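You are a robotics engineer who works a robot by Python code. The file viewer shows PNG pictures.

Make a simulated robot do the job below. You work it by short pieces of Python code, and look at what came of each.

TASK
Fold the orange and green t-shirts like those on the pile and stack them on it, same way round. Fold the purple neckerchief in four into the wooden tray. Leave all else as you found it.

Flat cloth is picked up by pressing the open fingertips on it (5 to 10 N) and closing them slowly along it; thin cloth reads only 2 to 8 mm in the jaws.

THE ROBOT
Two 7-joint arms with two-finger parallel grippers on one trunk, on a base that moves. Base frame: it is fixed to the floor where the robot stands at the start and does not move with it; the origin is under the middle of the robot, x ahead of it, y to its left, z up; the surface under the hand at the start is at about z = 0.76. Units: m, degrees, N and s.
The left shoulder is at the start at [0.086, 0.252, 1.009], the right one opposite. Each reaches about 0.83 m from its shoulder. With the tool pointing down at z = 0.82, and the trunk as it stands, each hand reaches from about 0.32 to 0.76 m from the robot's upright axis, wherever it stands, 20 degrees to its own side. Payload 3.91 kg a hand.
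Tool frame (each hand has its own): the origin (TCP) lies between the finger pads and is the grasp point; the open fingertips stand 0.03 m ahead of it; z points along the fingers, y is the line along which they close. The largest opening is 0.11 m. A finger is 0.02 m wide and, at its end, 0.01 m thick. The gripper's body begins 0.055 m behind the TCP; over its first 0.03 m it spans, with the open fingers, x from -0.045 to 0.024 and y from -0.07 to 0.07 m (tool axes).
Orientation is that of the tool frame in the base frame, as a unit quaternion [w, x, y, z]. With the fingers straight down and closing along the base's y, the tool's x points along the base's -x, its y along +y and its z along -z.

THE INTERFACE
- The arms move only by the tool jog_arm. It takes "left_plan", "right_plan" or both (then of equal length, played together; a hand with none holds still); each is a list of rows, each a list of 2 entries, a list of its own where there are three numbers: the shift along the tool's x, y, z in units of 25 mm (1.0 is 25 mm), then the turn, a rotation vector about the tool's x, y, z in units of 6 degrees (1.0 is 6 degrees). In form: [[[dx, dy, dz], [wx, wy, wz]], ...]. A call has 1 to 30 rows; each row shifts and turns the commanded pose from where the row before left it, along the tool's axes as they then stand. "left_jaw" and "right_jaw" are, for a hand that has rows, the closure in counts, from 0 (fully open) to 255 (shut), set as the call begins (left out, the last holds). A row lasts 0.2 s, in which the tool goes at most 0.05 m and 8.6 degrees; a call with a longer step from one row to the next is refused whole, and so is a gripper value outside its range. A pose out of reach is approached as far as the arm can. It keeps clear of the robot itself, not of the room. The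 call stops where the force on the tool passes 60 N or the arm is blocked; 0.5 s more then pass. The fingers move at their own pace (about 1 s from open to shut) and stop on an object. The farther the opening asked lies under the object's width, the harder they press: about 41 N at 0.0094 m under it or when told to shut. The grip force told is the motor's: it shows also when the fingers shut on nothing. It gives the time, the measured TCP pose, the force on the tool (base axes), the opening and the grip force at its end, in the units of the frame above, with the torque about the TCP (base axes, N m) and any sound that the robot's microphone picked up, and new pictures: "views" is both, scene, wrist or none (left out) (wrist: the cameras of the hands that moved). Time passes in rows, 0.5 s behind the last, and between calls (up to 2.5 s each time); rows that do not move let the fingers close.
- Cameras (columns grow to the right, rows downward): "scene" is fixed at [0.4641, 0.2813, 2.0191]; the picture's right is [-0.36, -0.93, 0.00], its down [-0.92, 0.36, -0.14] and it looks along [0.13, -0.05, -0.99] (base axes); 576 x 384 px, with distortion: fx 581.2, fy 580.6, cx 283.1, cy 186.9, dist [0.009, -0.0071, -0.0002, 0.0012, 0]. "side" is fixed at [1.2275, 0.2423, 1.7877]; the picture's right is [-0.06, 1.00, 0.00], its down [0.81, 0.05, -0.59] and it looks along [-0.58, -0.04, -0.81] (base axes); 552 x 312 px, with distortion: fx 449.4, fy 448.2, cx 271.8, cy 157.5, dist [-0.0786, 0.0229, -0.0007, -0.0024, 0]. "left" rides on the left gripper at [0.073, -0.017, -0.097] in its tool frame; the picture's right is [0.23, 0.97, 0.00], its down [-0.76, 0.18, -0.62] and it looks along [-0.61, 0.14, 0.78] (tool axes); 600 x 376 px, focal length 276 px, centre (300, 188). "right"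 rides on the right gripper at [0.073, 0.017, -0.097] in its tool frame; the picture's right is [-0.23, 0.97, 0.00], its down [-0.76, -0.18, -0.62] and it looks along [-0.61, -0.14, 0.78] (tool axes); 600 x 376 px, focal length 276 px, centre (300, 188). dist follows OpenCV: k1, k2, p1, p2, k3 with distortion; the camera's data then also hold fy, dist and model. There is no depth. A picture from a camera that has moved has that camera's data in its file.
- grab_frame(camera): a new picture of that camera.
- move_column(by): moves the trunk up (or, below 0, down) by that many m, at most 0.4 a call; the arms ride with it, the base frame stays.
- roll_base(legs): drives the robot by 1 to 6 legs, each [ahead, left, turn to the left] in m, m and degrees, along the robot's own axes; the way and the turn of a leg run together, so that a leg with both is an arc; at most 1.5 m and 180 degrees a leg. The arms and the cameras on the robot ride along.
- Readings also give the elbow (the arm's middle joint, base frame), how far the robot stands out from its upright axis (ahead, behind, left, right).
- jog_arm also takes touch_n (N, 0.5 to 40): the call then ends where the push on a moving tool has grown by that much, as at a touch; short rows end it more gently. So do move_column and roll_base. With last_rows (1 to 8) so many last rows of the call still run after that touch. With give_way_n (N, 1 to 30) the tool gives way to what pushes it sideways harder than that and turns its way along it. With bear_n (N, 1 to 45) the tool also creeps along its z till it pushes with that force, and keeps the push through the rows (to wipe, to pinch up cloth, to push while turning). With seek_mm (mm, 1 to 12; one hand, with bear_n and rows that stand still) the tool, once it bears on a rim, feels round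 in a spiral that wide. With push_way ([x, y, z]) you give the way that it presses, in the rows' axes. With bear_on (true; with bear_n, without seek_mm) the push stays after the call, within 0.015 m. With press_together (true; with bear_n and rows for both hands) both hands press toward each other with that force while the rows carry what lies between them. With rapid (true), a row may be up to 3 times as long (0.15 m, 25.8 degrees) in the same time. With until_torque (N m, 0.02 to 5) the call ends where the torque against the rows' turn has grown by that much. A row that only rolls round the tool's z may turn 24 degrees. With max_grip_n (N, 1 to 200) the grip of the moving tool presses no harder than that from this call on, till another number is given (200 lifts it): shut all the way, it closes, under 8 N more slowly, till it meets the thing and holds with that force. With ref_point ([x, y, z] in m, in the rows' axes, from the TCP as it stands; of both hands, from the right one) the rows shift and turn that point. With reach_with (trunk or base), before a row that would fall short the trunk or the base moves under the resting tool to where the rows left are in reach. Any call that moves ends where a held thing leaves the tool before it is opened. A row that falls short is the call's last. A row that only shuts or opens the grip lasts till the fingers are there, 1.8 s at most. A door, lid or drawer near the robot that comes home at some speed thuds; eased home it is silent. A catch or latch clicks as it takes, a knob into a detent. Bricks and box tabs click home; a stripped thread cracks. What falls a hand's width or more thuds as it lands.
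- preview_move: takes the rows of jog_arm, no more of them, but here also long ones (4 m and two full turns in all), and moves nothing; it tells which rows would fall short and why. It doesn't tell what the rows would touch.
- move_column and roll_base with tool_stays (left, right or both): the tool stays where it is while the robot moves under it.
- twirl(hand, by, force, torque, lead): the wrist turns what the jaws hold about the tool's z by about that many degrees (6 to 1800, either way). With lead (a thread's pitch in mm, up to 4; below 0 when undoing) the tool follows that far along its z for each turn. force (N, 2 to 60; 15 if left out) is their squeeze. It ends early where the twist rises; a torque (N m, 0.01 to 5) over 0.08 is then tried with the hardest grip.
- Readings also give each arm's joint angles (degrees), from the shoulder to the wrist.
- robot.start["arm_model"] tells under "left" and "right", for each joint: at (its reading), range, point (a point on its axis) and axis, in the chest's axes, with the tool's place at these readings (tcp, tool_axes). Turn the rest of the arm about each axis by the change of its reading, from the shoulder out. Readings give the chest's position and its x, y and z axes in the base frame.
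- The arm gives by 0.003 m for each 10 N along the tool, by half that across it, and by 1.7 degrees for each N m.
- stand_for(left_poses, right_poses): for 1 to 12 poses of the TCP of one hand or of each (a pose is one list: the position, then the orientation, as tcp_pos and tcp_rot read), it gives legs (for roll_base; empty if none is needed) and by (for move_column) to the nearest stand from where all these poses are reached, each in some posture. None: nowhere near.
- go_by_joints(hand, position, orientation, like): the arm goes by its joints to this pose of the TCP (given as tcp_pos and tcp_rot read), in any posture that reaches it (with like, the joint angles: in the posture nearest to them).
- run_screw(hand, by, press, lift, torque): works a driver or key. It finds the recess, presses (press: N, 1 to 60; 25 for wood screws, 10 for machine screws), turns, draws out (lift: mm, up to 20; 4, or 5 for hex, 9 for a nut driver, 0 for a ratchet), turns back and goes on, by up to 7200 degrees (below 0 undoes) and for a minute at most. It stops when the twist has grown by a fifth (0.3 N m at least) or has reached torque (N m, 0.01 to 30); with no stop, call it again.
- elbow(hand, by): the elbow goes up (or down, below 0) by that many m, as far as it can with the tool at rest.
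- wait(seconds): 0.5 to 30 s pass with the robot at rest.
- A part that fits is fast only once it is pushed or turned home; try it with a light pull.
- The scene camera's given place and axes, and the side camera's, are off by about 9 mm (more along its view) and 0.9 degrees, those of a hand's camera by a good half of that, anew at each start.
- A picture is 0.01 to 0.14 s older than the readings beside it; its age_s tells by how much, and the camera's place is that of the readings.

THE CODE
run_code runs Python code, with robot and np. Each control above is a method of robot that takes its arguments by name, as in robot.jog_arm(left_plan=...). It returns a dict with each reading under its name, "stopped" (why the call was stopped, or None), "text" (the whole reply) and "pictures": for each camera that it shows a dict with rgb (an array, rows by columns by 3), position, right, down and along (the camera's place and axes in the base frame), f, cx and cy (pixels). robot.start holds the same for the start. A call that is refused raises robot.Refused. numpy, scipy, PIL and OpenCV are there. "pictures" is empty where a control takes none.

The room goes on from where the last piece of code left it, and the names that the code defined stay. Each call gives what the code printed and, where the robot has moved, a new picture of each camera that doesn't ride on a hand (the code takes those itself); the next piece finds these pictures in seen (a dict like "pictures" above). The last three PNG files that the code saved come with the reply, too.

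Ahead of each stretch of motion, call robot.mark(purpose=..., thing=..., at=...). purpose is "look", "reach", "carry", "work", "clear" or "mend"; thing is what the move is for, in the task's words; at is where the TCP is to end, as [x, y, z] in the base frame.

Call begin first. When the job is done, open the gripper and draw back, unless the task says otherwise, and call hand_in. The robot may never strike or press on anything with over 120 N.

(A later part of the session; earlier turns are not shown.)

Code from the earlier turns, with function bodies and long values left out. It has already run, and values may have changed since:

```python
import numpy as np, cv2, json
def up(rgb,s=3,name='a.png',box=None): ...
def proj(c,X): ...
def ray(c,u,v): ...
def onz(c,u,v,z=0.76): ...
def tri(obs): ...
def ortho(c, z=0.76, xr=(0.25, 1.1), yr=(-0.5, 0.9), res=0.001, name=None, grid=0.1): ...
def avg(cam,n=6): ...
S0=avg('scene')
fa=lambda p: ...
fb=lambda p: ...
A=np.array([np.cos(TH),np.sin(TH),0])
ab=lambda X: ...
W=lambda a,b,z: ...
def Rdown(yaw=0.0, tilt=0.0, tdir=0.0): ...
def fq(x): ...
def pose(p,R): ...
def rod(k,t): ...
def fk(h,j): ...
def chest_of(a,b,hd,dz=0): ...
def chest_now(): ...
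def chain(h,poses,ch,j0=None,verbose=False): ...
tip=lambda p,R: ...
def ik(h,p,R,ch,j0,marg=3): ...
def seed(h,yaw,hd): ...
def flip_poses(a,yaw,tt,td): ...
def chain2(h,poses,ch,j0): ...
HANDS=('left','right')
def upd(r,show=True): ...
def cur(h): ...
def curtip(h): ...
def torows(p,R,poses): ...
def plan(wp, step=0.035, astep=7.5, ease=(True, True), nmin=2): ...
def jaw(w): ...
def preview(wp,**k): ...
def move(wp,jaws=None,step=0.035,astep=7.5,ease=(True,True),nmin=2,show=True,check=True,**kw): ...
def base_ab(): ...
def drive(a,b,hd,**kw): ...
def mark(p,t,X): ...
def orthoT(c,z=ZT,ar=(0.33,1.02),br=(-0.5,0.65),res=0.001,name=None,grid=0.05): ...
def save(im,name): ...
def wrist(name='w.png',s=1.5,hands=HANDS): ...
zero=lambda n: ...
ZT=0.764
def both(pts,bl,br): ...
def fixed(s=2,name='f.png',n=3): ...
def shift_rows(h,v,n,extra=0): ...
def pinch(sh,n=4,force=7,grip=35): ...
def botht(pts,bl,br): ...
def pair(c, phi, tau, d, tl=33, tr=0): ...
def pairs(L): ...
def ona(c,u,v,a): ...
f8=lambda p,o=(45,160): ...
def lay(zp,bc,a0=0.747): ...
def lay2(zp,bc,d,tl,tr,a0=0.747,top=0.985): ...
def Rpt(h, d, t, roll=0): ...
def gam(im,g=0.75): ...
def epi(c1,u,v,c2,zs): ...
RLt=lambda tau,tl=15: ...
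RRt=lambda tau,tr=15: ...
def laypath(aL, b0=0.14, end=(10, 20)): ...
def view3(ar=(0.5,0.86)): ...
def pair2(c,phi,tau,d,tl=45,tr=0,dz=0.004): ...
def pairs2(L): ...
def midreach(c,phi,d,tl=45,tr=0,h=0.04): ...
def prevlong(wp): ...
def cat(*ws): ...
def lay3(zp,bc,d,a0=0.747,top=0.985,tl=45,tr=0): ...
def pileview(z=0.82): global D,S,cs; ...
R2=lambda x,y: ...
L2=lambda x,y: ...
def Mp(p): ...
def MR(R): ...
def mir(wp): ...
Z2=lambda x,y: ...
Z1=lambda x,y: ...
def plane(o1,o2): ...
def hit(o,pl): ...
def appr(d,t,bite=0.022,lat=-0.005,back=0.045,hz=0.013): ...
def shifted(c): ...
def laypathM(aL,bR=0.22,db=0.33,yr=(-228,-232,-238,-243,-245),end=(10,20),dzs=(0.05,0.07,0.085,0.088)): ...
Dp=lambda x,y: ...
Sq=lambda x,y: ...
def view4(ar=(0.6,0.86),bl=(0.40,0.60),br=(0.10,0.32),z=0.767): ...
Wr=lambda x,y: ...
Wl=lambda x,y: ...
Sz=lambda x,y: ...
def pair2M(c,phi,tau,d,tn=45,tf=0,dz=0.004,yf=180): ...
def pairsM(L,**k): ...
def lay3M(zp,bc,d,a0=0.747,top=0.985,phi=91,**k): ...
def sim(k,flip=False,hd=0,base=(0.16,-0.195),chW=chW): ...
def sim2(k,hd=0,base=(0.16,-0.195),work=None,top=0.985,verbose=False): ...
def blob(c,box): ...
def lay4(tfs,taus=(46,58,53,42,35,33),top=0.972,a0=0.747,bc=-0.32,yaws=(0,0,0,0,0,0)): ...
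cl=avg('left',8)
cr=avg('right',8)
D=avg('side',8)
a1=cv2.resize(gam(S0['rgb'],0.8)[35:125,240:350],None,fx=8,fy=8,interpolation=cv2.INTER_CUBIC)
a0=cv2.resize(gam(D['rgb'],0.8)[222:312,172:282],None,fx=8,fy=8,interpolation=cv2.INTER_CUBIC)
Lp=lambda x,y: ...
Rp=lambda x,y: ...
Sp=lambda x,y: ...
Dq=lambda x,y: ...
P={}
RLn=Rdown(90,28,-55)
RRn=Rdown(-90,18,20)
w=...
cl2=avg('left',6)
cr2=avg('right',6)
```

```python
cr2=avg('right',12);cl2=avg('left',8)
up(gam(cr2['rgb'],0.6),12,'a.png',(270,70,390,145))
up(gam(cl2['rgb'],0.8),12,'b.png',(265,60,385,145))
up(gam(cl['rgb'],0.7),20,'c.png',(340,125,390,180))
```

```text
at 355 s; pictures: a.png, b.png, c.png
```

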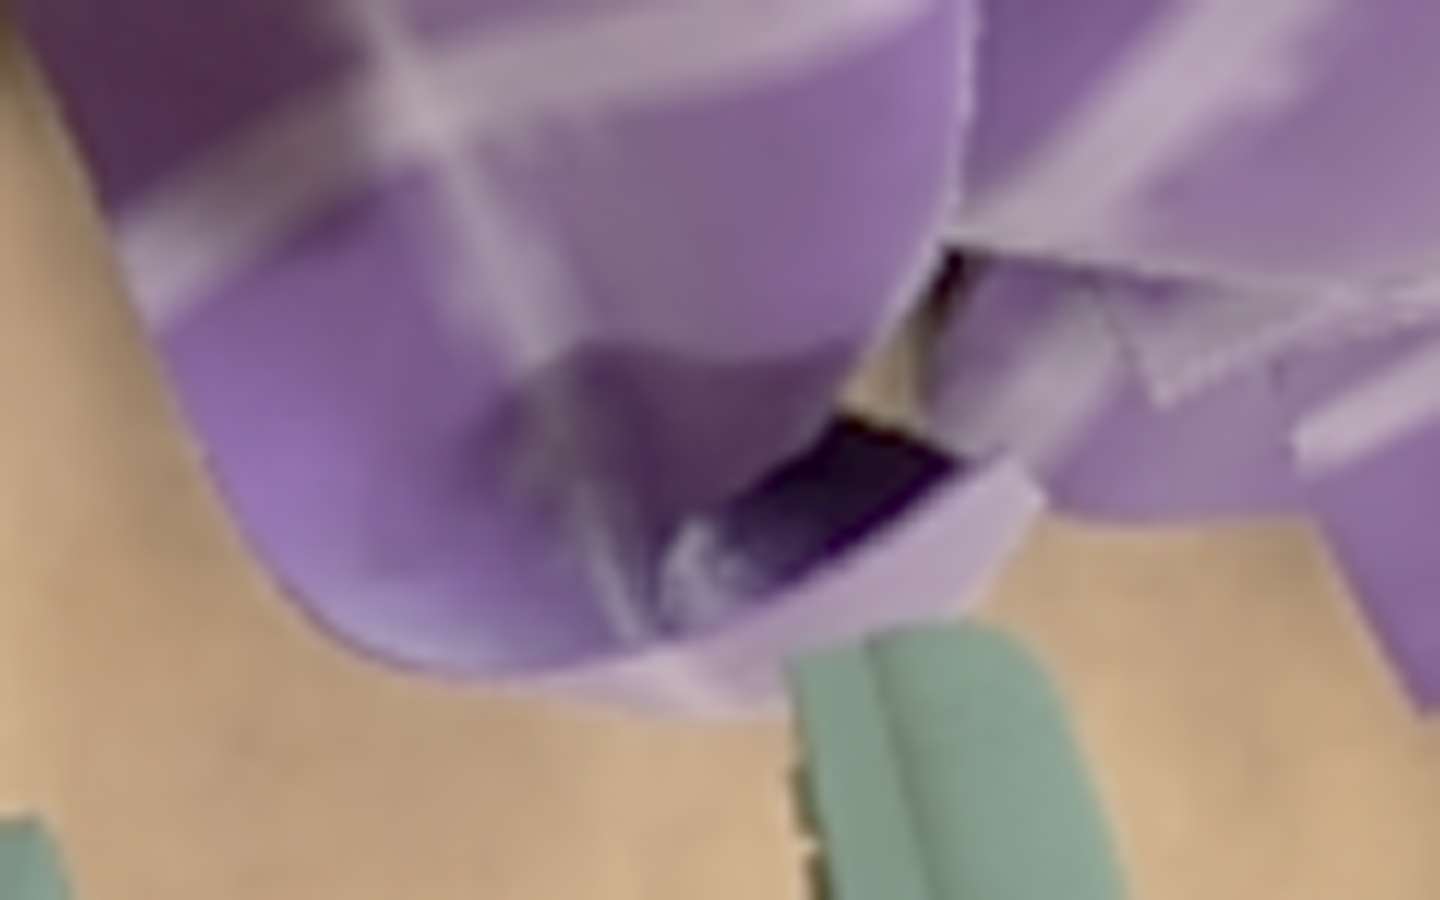

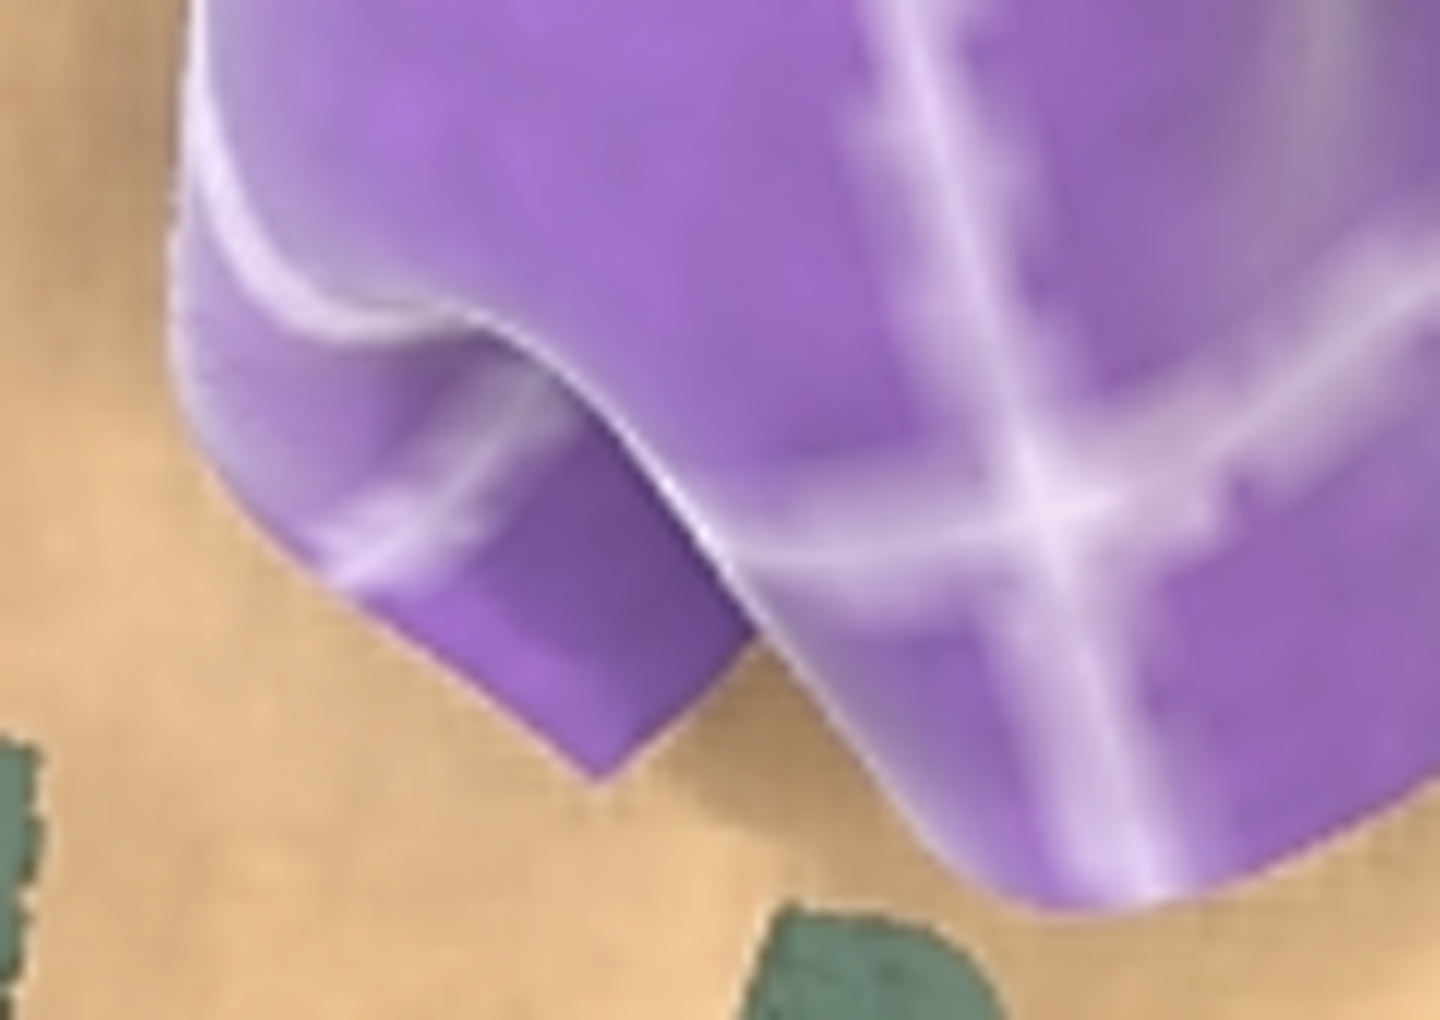

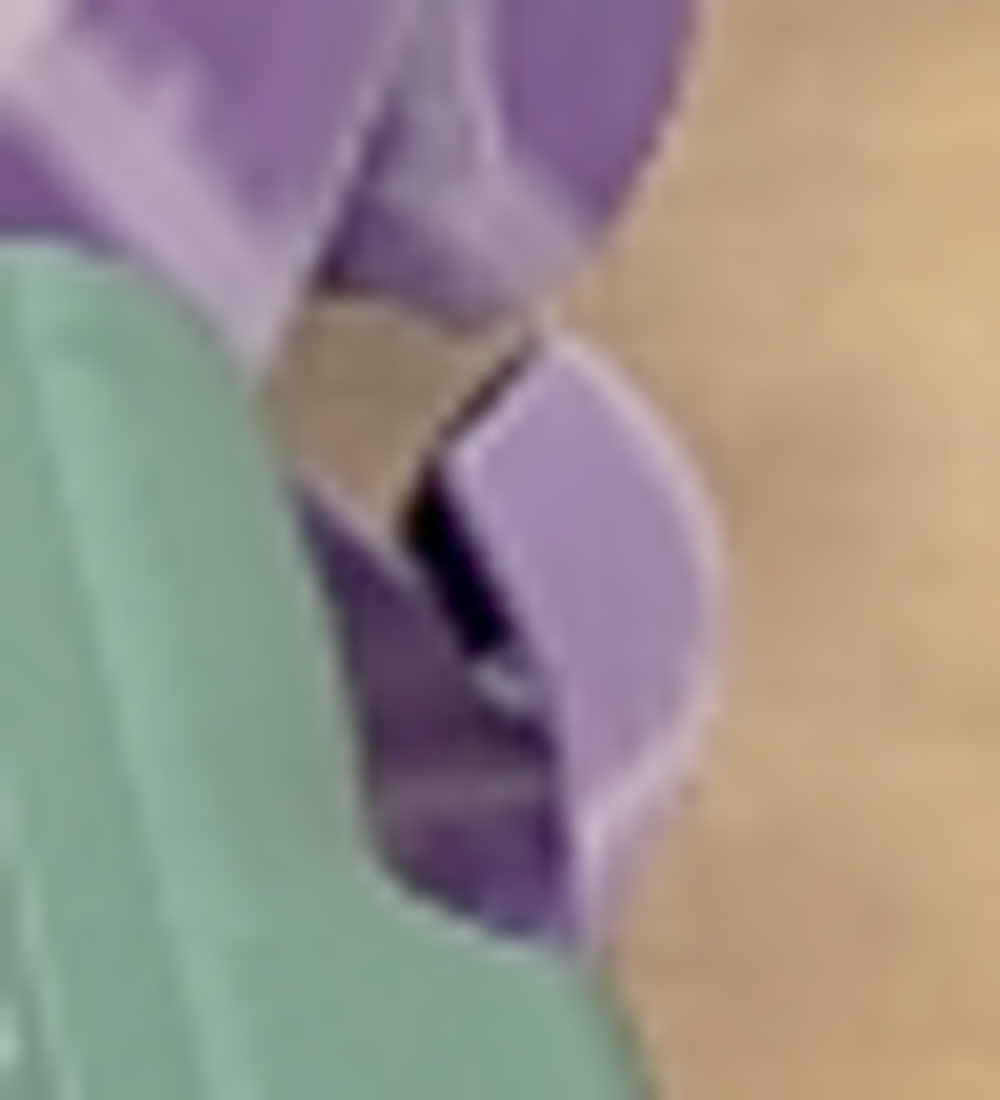

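```python
R2=lambda x,y:(cr2,270+(x+.5)/12-.5,70+(y+.5)/12-.5)
L2=lambda x,y:(cl2,265+(x+.5)/12-.5,60+(y+.5)/12-.5)
Lc=lambda x,y:(cl,340+(x+.5)/20-.5,125+(y+.5)/20-.5)
for n,o in dict(tip=[R2(1010,460),Lc(450,460)],tipD=[R2(1010,460),Rp(690,860)],tip3=[R2(1010,460),Lc(450,460),Rp(690,860)],low=[R2(1045,500),Lc(555,335),Rp(715,930)],e6=[R2(655,655),Lc(585,835),Rp(530,950)],e5=[R2(140,280),Rp(395,1055)],dark=[R2(840,415),Lc(400,525)],x5=[R2(430,110),Rp(445,935)],
  NL=[L2(600,782),Lp(112,395)],NLl=[L2(335,590),Lp(152,285)],e1=[L2(1130,905),Lp(75,562)],x1=[L2(1050,520),Lp(155,485),Rp(250,220)]).items():
    X,e=tri(o);P[n]=X;print(n,ab(X).round(3),np.round(e,4))
for n,(x,y) in dict(NL=(600,782),edge=(760,630),NLl=(335,590),far=(180,400)).items(): print(n,ab(onz(*L2(x,y),0.766)).round(4))
print(ab(cl2['position']),ab(cr2['position']))
```

```text
tip [ 0.811 -0.077  0.829] [0.0049 0.0049]
tipD [ 0.826 -0.094  0.793] [0.0016 0.0016]
tip3 [ 0.824 -0.089  0.789] [0.0061 0.0098 0.0053]
low [ 0.828 -0.095  0.781] [0.0063 0.007  0.0016]
e6 [ 0.8   -0.092  0.796] [0.0052 0.0062 0.0017]
e5 [ 0.782 -0.075  0.771] [0.0006 0.0006]
dark [ 0.811 -0.078  0.81 ] [0.005 0.005]
x5 [ 0.799 -0.069  0.78 ] [0.0002 0.0002]
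NL [0.868 0.089 0.769] [0.0004 0.0004]
NLl [0.887 0.082 0.767] [0.0007 0.0007]
e1 [0.837 0.087 0.791] [0.0004 0.0004]
x1 [0.85  0.071 0.79 ] [0.0026 0.0039 0.0041]
NL [0.869  0.0887 0.766 ]
edge [0.8623 0.0779 0.766 ]
NLl [0.8874 0.0822 0.766 ]
far [0.8994 0.0742 0.766 ]
[0.84351239 0.08519448 0.9665    ] [ 0.75225406 -0.0332883   0.9688    ]
at 355 s; pictures: none, as the robot has not moved
```

```python
TL=W(0.876,0.077,ZT+0.005)
for yaw,t,d in ((0,30,0),(0,38,0),(0,38,15),(-10,40,20),(0,45,10)):
    Rg=Rdown(yaw,t,d);z=Rg.apply([0,0,1]);T=W(0.824,-0.097,0.779)
    print(yaw,t,d,end=' ');preview({'right':[(T-0.045*z,Rg),(T,Rg)]})
```

```text
0 30 0 rows 15 right hand would fall short: row 2, 3, 4, 5, 6, 7, 8, 9, 10, 11, 12, 13, 14, 15 (row 2: the arm would meet the robot's body; short by 0.0 m and 6.0 degrees; no clear posture reaches the last pose from here; it does with the base 0.1 m ahead and 0.0 to the left; it does with the tool turned by [13.0, 2.0, 7.0] degrees about the base axes; with reach_with the robot looks for a place from which the rows are in reach)
0 38 0 rows 16 right hand would fall short: row 3, 4, 5, 6, 7, 8, 9, 10, 11, 12, 13, 14, 15, 16 (row 3: the arm would meet the robot's body; short by 0.001 m and 7.0 degrees; another posture of the arm reaches the last pose; with reach_with the robot looks for a place from which the rows are in reach)
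0 38 15 rows 15 every row is in reach
-10 40 20 rows 14 every row is in reach
0 45 10 rows 16 every row is in reach
at 355 s; pictures: scene, side
```

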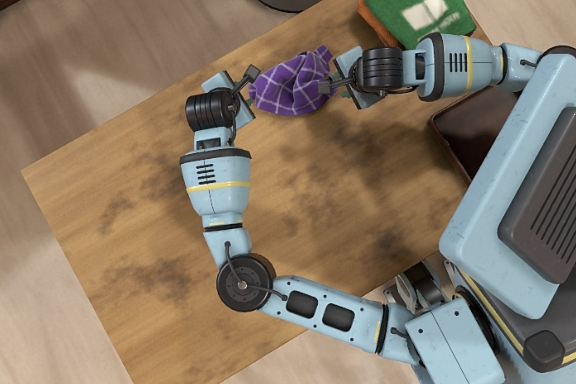

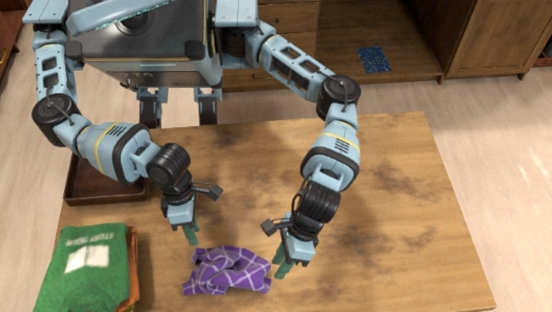

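```python
Rg=Rdown(12,40,14);zg=Rg.apply([0,0,1]);TR=W(0.826,-0.096,0.781)
Rl=Rdown(65,25,-72);zl=Rl.apply([0,0,1]);TL=W(0.8725,0.077,ZT+0.004)
preview({'left':[(TL-0.035*zl,Rl),(TL,Rl)],'right':[(TR-0.045*zg,Rg),(TR,Rg)]})
move({'left':[(TL-0.035*zl,Rl)],'right':[(TR-0.05*zg,Rg)]},jaws={'left':0.024,'right':0.024})
cl3=avg('left',6);cr3=avg('right',6)
im=cv2.resize(gam(np.hstack([cl3['rgb'][40:240,180:420],cr3['rgb'][40:240,180:420]]),0.7),None,fx=3.75,fy=3.75,interpolation=cv2.INTER_CUBIC)
for c,X,off in ((cl3,TL,0),(cr3,TR,240),(cr3,P['tipD'],240)):
    u,v=np.array(proj(c,X)).ravel();cv2.circle(im,(int((u-180+off+.5)*3.75),int((v-40+.5)*3.75)),5,(255,0,0),2)
save(im,'w.png')
```

```text
rows 17 every row is in reach
t=358.3 stopped=None
 left tip(ab) [0.8682 0.0919 0.7993] w 0.0245 g 0 F(ab) [-0.6  0.4  0. ] j [119  46 -80  59 -76  78 -99]
 right tip(ab) [ 0.795  -0.1041  0.819 ] w 0.0241 g 0 F(ab) [0.  0.3 0.7] j [ 132   -5 -102   77 -120   64 -104]
  left joints allow a turn about the tool's z of: [70.0, -270.0]
  right joints allow a turn about the tool's z of: [300.0, -70.0]
  stops so far: 1
at 358 s; pictures: scene, side, w.png
```

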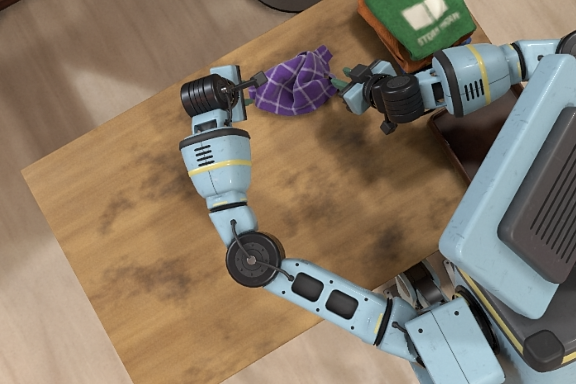

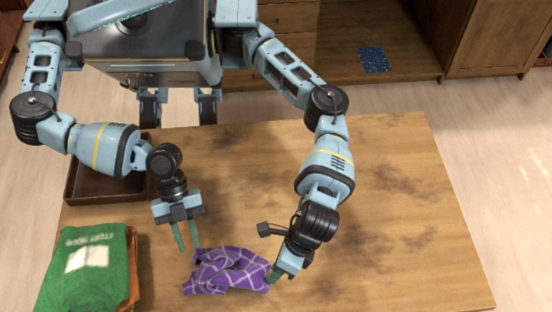

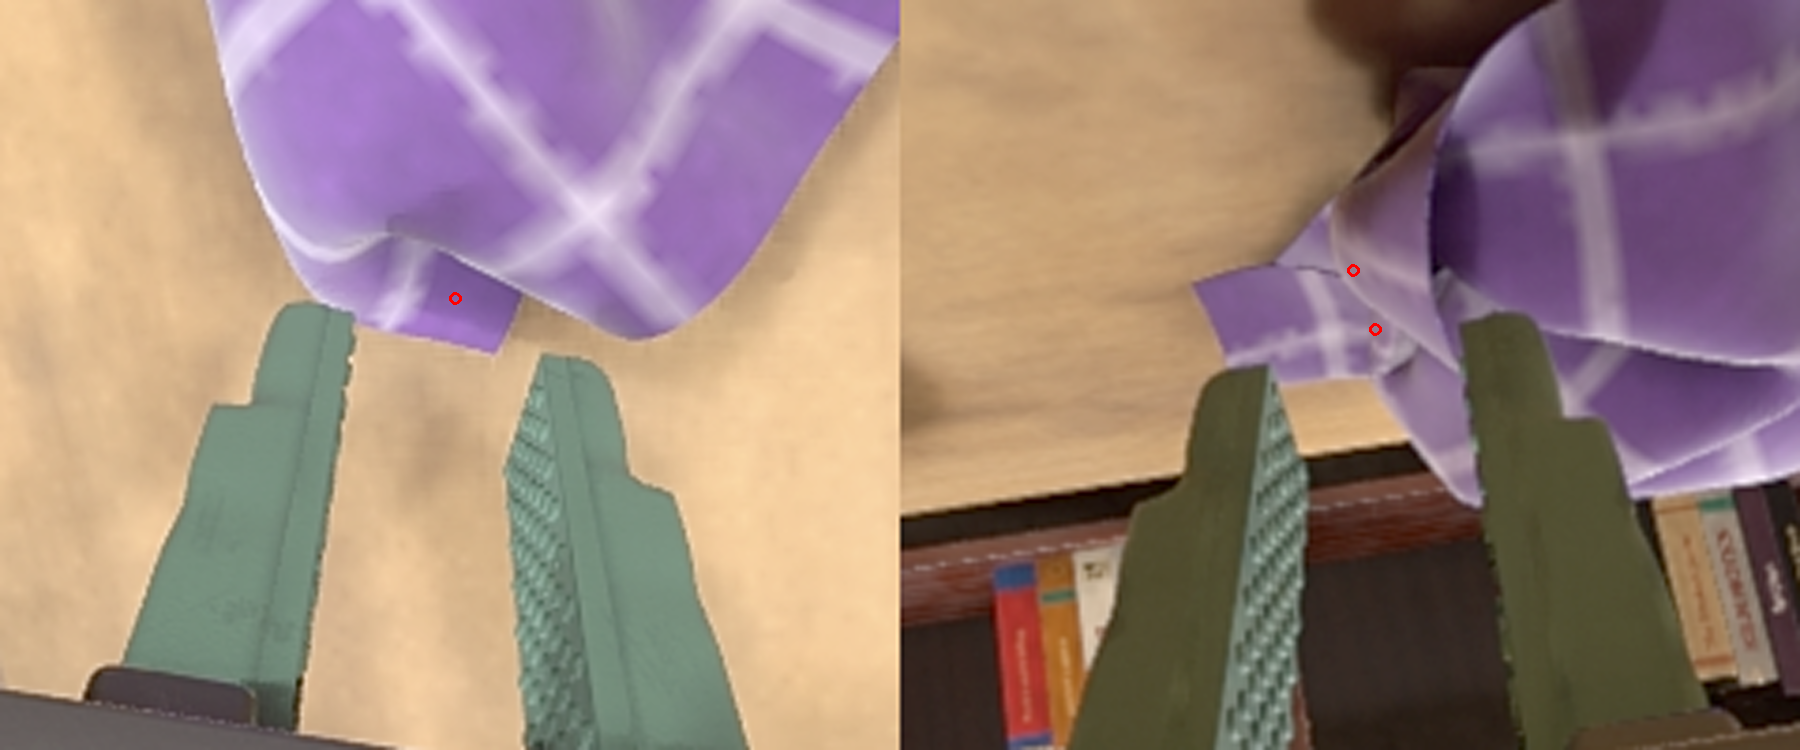

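```python
R3=lambda x,y:(cr3,180+(x-900+.5)/3.75-.5,40+(y+.5)/3.75-.5)
for n,o in dict(tip=[R2(1010,460),R3(1460,375)],tip3=[R2(1010,460),R3(1460,375),Rp(690,860)],e6=[R2(655,655),R3(1428,285),Rp(530,950)],e5=[R2(140,280),R3(1555,10),Rp(395,1055)],x5=[R2(430,110),R3(1590,145),Rp(445,935)],FR=[R2(1425,715),R3(1193,283),Rp(1085,1020)],bulge=[R2(740,715),R3(1335,220)]).items():
    X,e=tri(o);P[n]=X;print(n,ab(X).round(4),np.round(e,4))
up(gam(cr3['rgb'],0.65),12,'a.png',(260,50,370,175))
```

```text
tip [ 0.816  -0.0855  0.8092] [0.0028 0.0028]
tip3 [ 0.824  -0.0896  0.7999] [0.0032 0.0095 0.0081]
e6 [ 0.7997 -0.093   0.799 ] [0.0027 0.0044 0.0023]
e5 [ 0.7819 -0.0715  0.77  ] [0.0032 0.0047 0.0022]
x5 [ 0.7978 -0.0654  0.7804] [0.0032 0.0055 0.0029]
FR [ 0.8657 -0.13    0.7594] [0.0033 0.0039 0.001 ]
bulge [ 0.8065 -0.103   0.7844] [0.0036 0.0036]
at 358 s; pictures: a.png
```

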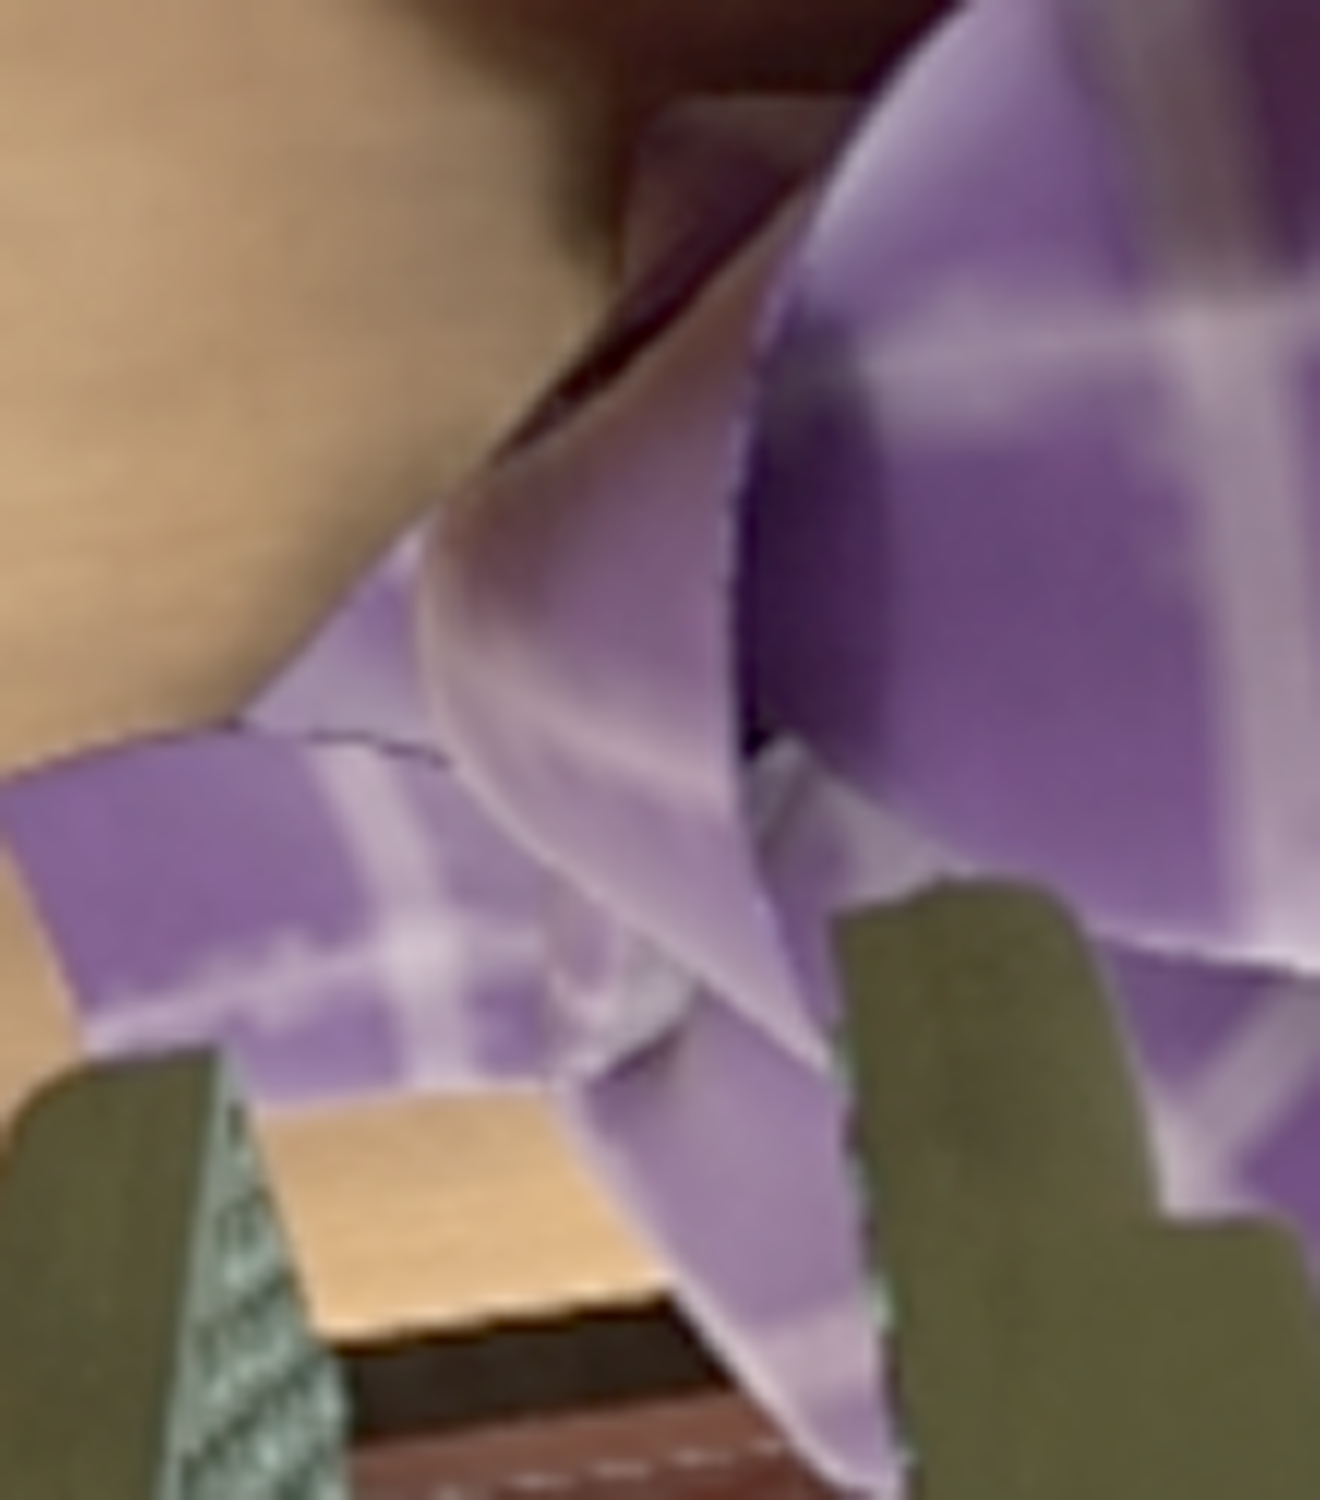

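```python
TR=W(0.822,-0.0905,0.790)
move({'left':[(TL-0.018*zl,Rl),(TL,Rl)],'right':[(TR-0.033*zg,Rg),(TR,Rg)]},jaws={'right':0.03},step=0.011,show=False)
c4=wrist()
r=upd(robot.jog_arm(right_plan=zero(1),right_jaw=255,max_grip_n=35),False)
pinch({'left':0*A},force=6)
c5=wrist()
up(gam(np.vstack([np.hstack([c[h]['rgb'][40:240,180:420] for h in HANDS]) for c in (c4,c5)]),0.7),3,'w.png')
```

```text
press [(array([0.872 , 0.0776, 0.77  ]), 6.0)]
t=368.6 stopped=None
 left tip(ab) [0.8728 0.0757 0.7661] w 0.0000 g 13 F(ab) [-2.   2.8  5.4] j [116  44 -80  58 -77  75 -99]
 right tip(ab) [ 0.8213 -0.0902  0.7907] w 0.0015 g 42 F(ab) [-0.1  0.3  0.9] j [ 128  -10 -104   66 -120   59 -108]
  left_mean force: [-2.37, 2.38, 5.15]
  right_mean force: [-0.19, 0.09, 0.77]
  left joints allow a turn about the tool's z of: [70.0, -270.0]
  stops so far: 1
at 369 s; pictures: scene, side, w.png
```

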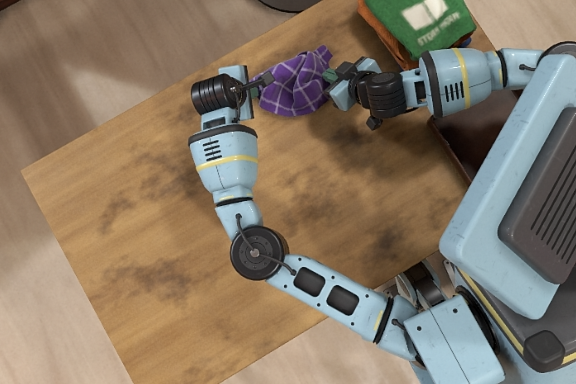

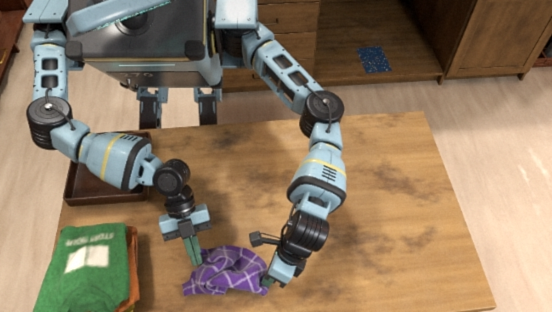

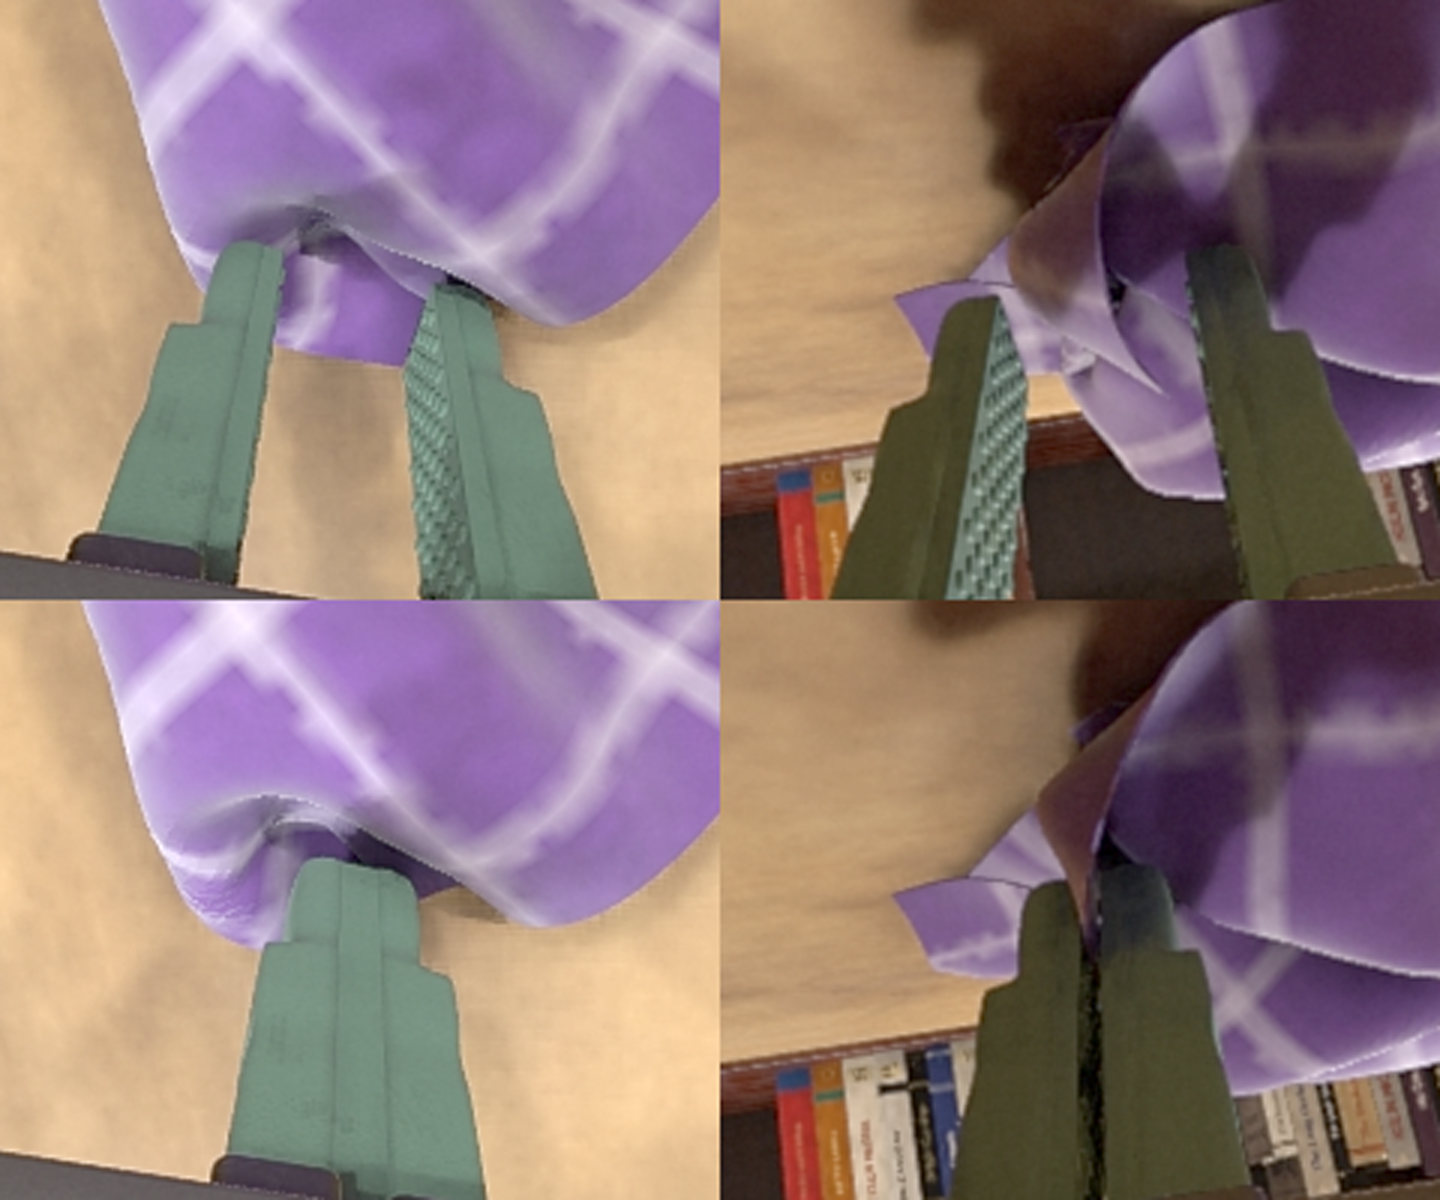

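```python
mark('mend','purple neckerchief',TL-0.035*zl)
move({'left':[(TL-0.008*zl,Rl)]},step=0.01,show=False)
move({'left':[(TL-0.035*zl,Rl)]},jaws={'left':0.026},step=0.012,nmin=4)
cl3=avg('left',6);D=avg('side',6)
im=cv2.resize(gam(cl3['rgb'][40:240,180:420],0.7),None,fx=5,fy=5,interpolation=cv2.INTER_CUBIC);save(im,'w.png')
save(orthoT(cl3,0.766,ar=(0.82,0.92),br=(0.03,0.13),res=0.00012,grid=0.01),'o.png')
print('finger axis',ab(Rl.apply([0,1,0])))
```

```text
t=370.4 stopped=None
 left tip(ab) [0.868  0.0905 0.8003] w 0.0260 g 0 F(ab) [-0.3  0.1  0.1] j [119  45 -79  58 -77  79 -99]
 right tip(ab) [ 0.8216 -0.0906  0.7901] w 0.0015 g 41 F(ab) [-0.1  0.2  0.7] j [ 128  -10 -104   66 -120   59 -108]
  left joints allow a turn about the tool's z of: [70.0, -270.0]
  stops so far: 1
finger axis [-0.88656224  0.36184771 -0.28822496]
at 370 s; pictures: scene, side, w.png, o.png
```

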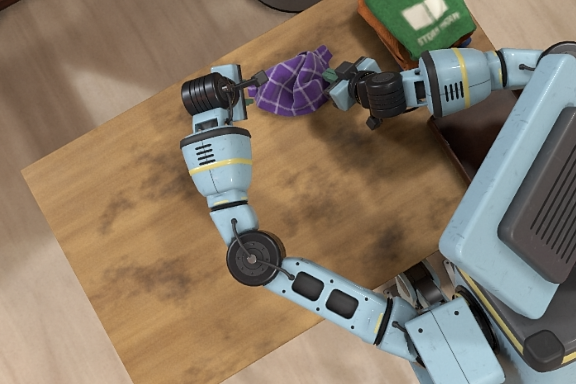

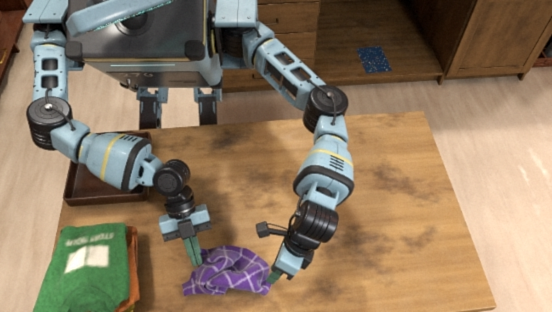

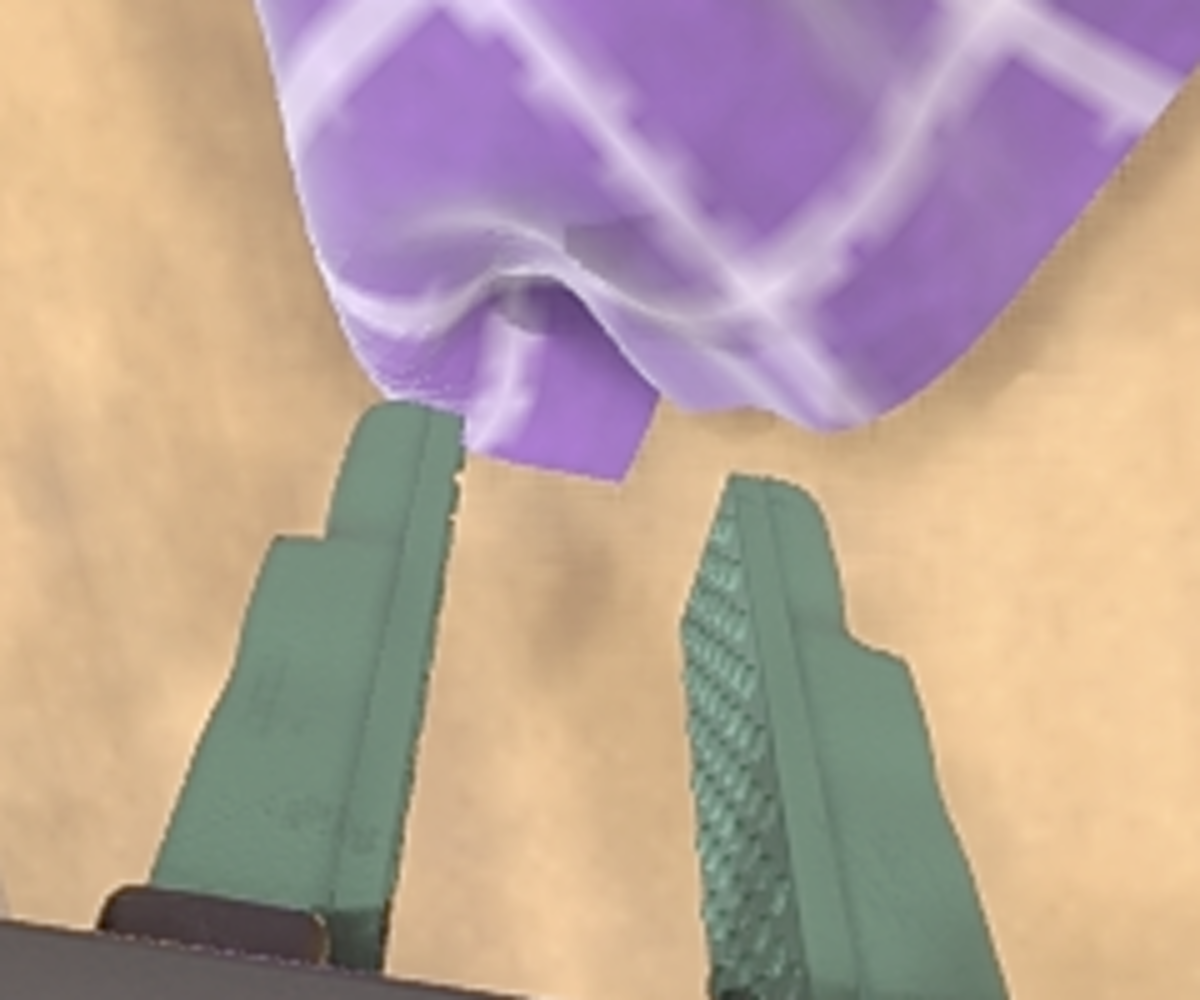

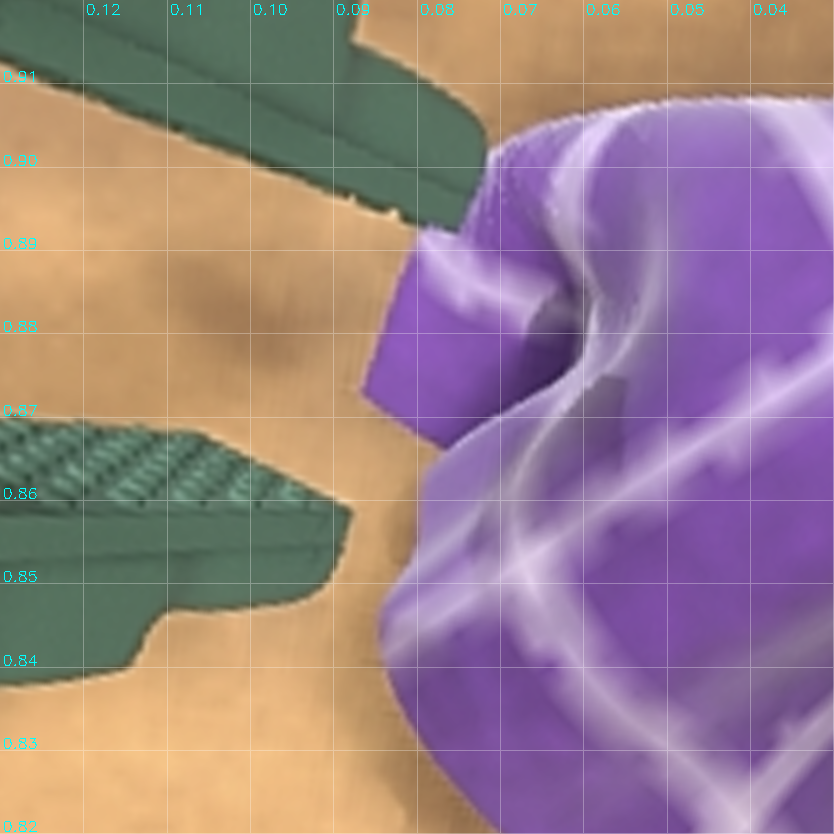

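```python
Rl=Rdown(75,1.5,165);print(ab(Rl.apply([0,1,0])))
TL=W(0.880,0.0735,ZT+0.004)
w={'left':[(W(0.880,0.082,ZT+0.022),Rl),(TL,Rl)]}
preview(w,step=0.012)
mark('mend','purple neckerchief',TL)
move(w,jaws={'left':0.028},step=0.012,show=False)
c4=wrist(hands=['left'])
pinch({'left':0*A},force=7)
c5=wrist(hands=['left'])
up(gam(np.hstack([c['left']['rgb'][40:240,180:420] for c in (c4,c5)]),0.7),3.5,'w.png')
```

```text
[-0.96559483  0.25873035  0.02617695]
rows 7 every row is in reach
press [(array([0.8795, 0.0737, 0.7634]), 7.6)]
t=375.8 stopped=None
 left tip(ab) [0.8797 0.0734 0.7632] w 0.0015 g 41 F(ab) [-0.1  1.   7.7] j [123  27 -90  41 -90  89 -86]
 right tip(ab) [ 0.8213 -0.0906  0.7904] w 0.0015 g 41 F(ab) [-0.1  0.3  0.7] j [ 128  -10 -104   66 -120   59 -108]
  left_mean force: [0.02, 0.8, 7.19]
  right_mean force: [-0.18, 0.19, 0.81]
  left joints allow a turn about the tool's z of: [80.0, -250.0]
  stops so far: 1
at 376 s; pictures: scene, side, w.png
```

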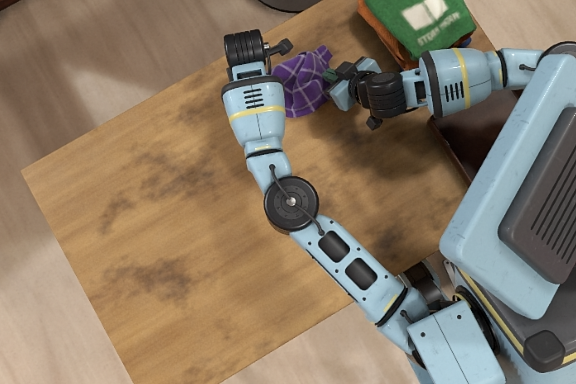

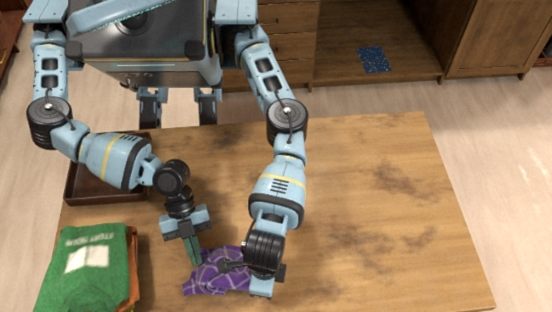

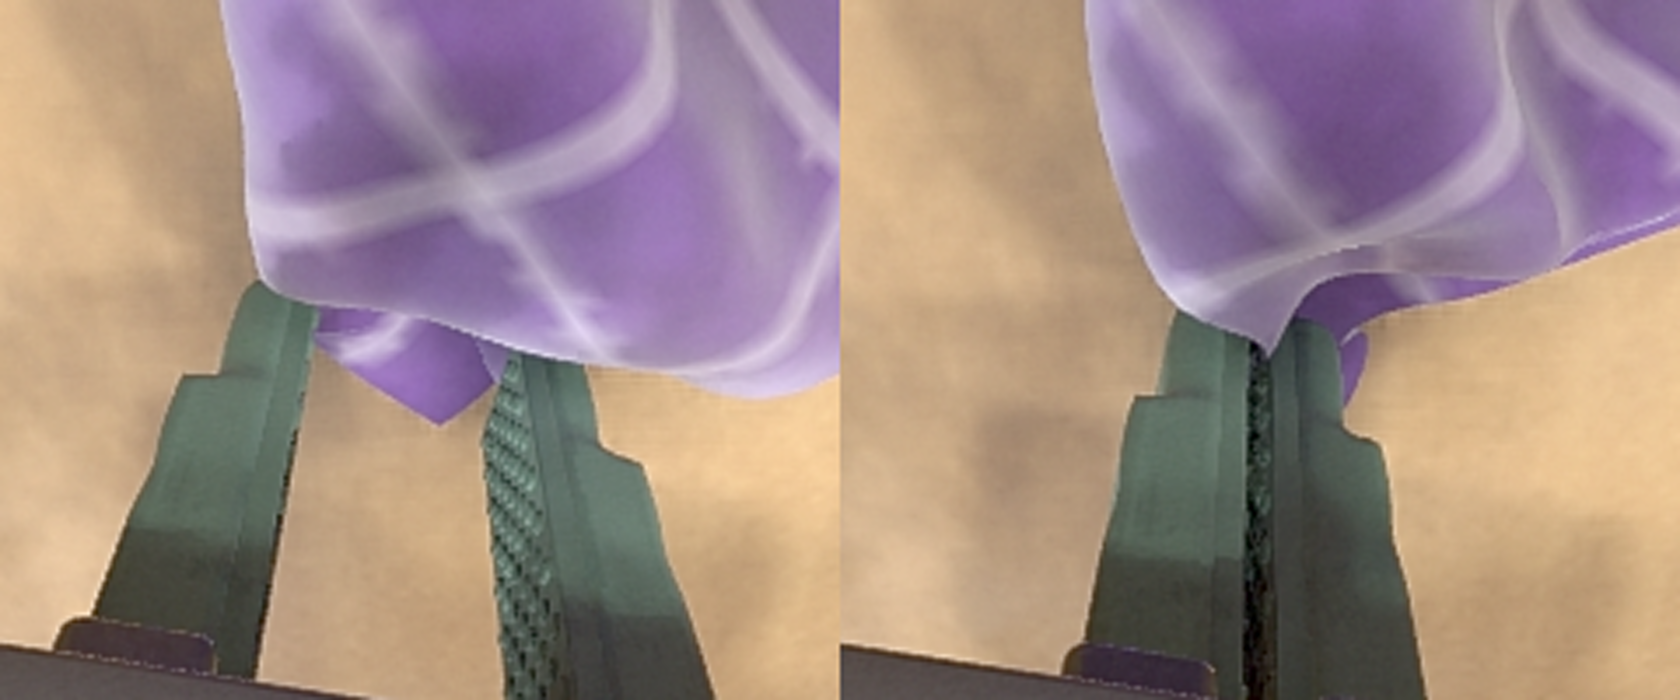

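```python
w={'left':[(W(0.865,0.08,0.83),Rdown(78,10,0)),(W(0.80,0.105,0.97),Rdown(85,24,0)),(W(0.76,0.115,1.115),Rdown(90,36,0))],
   'right':[(W(0.812,-0.095,0.85),Rdown(-8,38,12)),(W(0.78,-0.11,0.98),Rdown(-50,38,10)),(W(0.76,-0.115,1.115),Rdown(-90,40,12))]}
preview(w)
mark('work','purple neckerchief',W(0.76,0.115,1.115))
move(w,step=0.03)
cs=wrist();S,D=fixed(2.5)
```

```text
rows 15 right hand would fall short: row 14 (row 14: the arm would meet the robot's body; short by 0.009 m and 3.0 degrees; the last pose is in reach with the trunk moved by 0.05 m; with reach_with the robot looks for a place from which the rows are in reach)
Traceback (most recent call last):
  File "code130", line 5, in <module>
    move(w,step=0.03)
    ~~~~^^^^^^^^^^^^^
  File "code9", line 54, in move
    if 'would fall short' in t: raise RuntimeError('NOT MOVED (part %d): '%(i//m)+t)
                                ^^^^^^^^^^^^^^^^^^^^^^^^^^^^^^^^^^^^^^^^^^^^^^^^^^^^
RuntimeError: NOT MOVED (part 0): right hand would fall short: row 14 (row 14: the arm would meet the robot's body; short by 0.009 m and 3.0 degrees; the last pose is in reach with the trunk moved by 0.05 m; with reach_with the robot looks for a place from which the rows are in reach)
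at 376 s; pictures: scene, side
```

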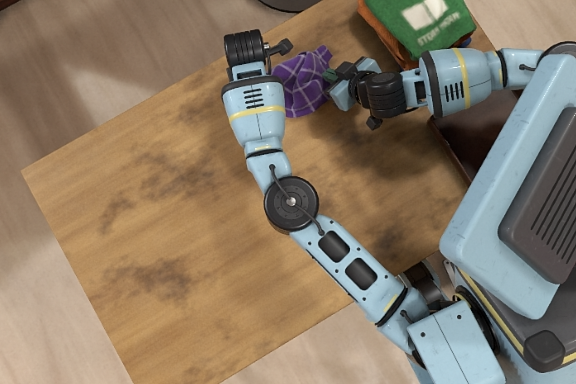

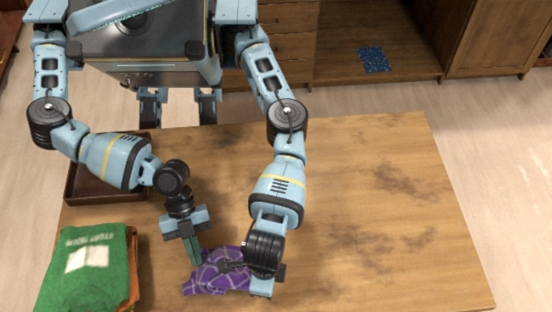

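```python
w={'left':[(W(0.868,0.08,0.83),Rdown(78,10,0)),(W(0.83,0.11,0.97),Rdown(85,28,0)),(W(0.815,0.125,1.12),Rdown(90,44,0))],
   'right':[(W(0.818,-0.095,0.85),Rdown(-8,38,14)),(W(0.812,-0.103,0.98),Rdown(-45,42,18)),(W(0.815,-0.105,1.12),RRt(46,18))]}
preview(w)
move(w,step=0.03)
cs=wrist();S,D=fixed(2.5)
```

```text
rows 15 every row is in reach
t=379.2 stopped=None
 left tip(ab) [0.8143 0.1248 1.1166] w 0.0015 g 41 F(ab) [-0.1 -0.2  0.3] j [ 151   57  -78   94 -103   89  -50]
 right tip(ab) [ 0.8159 -0.1044  1.1195] w 0.0015 g 41 F(ab) [0.1 0.2 0.3] j [ 146   -6  -71   60 -110   76  -34]
  left joints allow a turn about the tool's z of: [120.0, -220.0]
  right joints allow a turn about the tool's z of: [150.0, -140.0]
  stops so far: 1
at 380 s; pictures: scene, side, w.png, fs.png, fd.png
```

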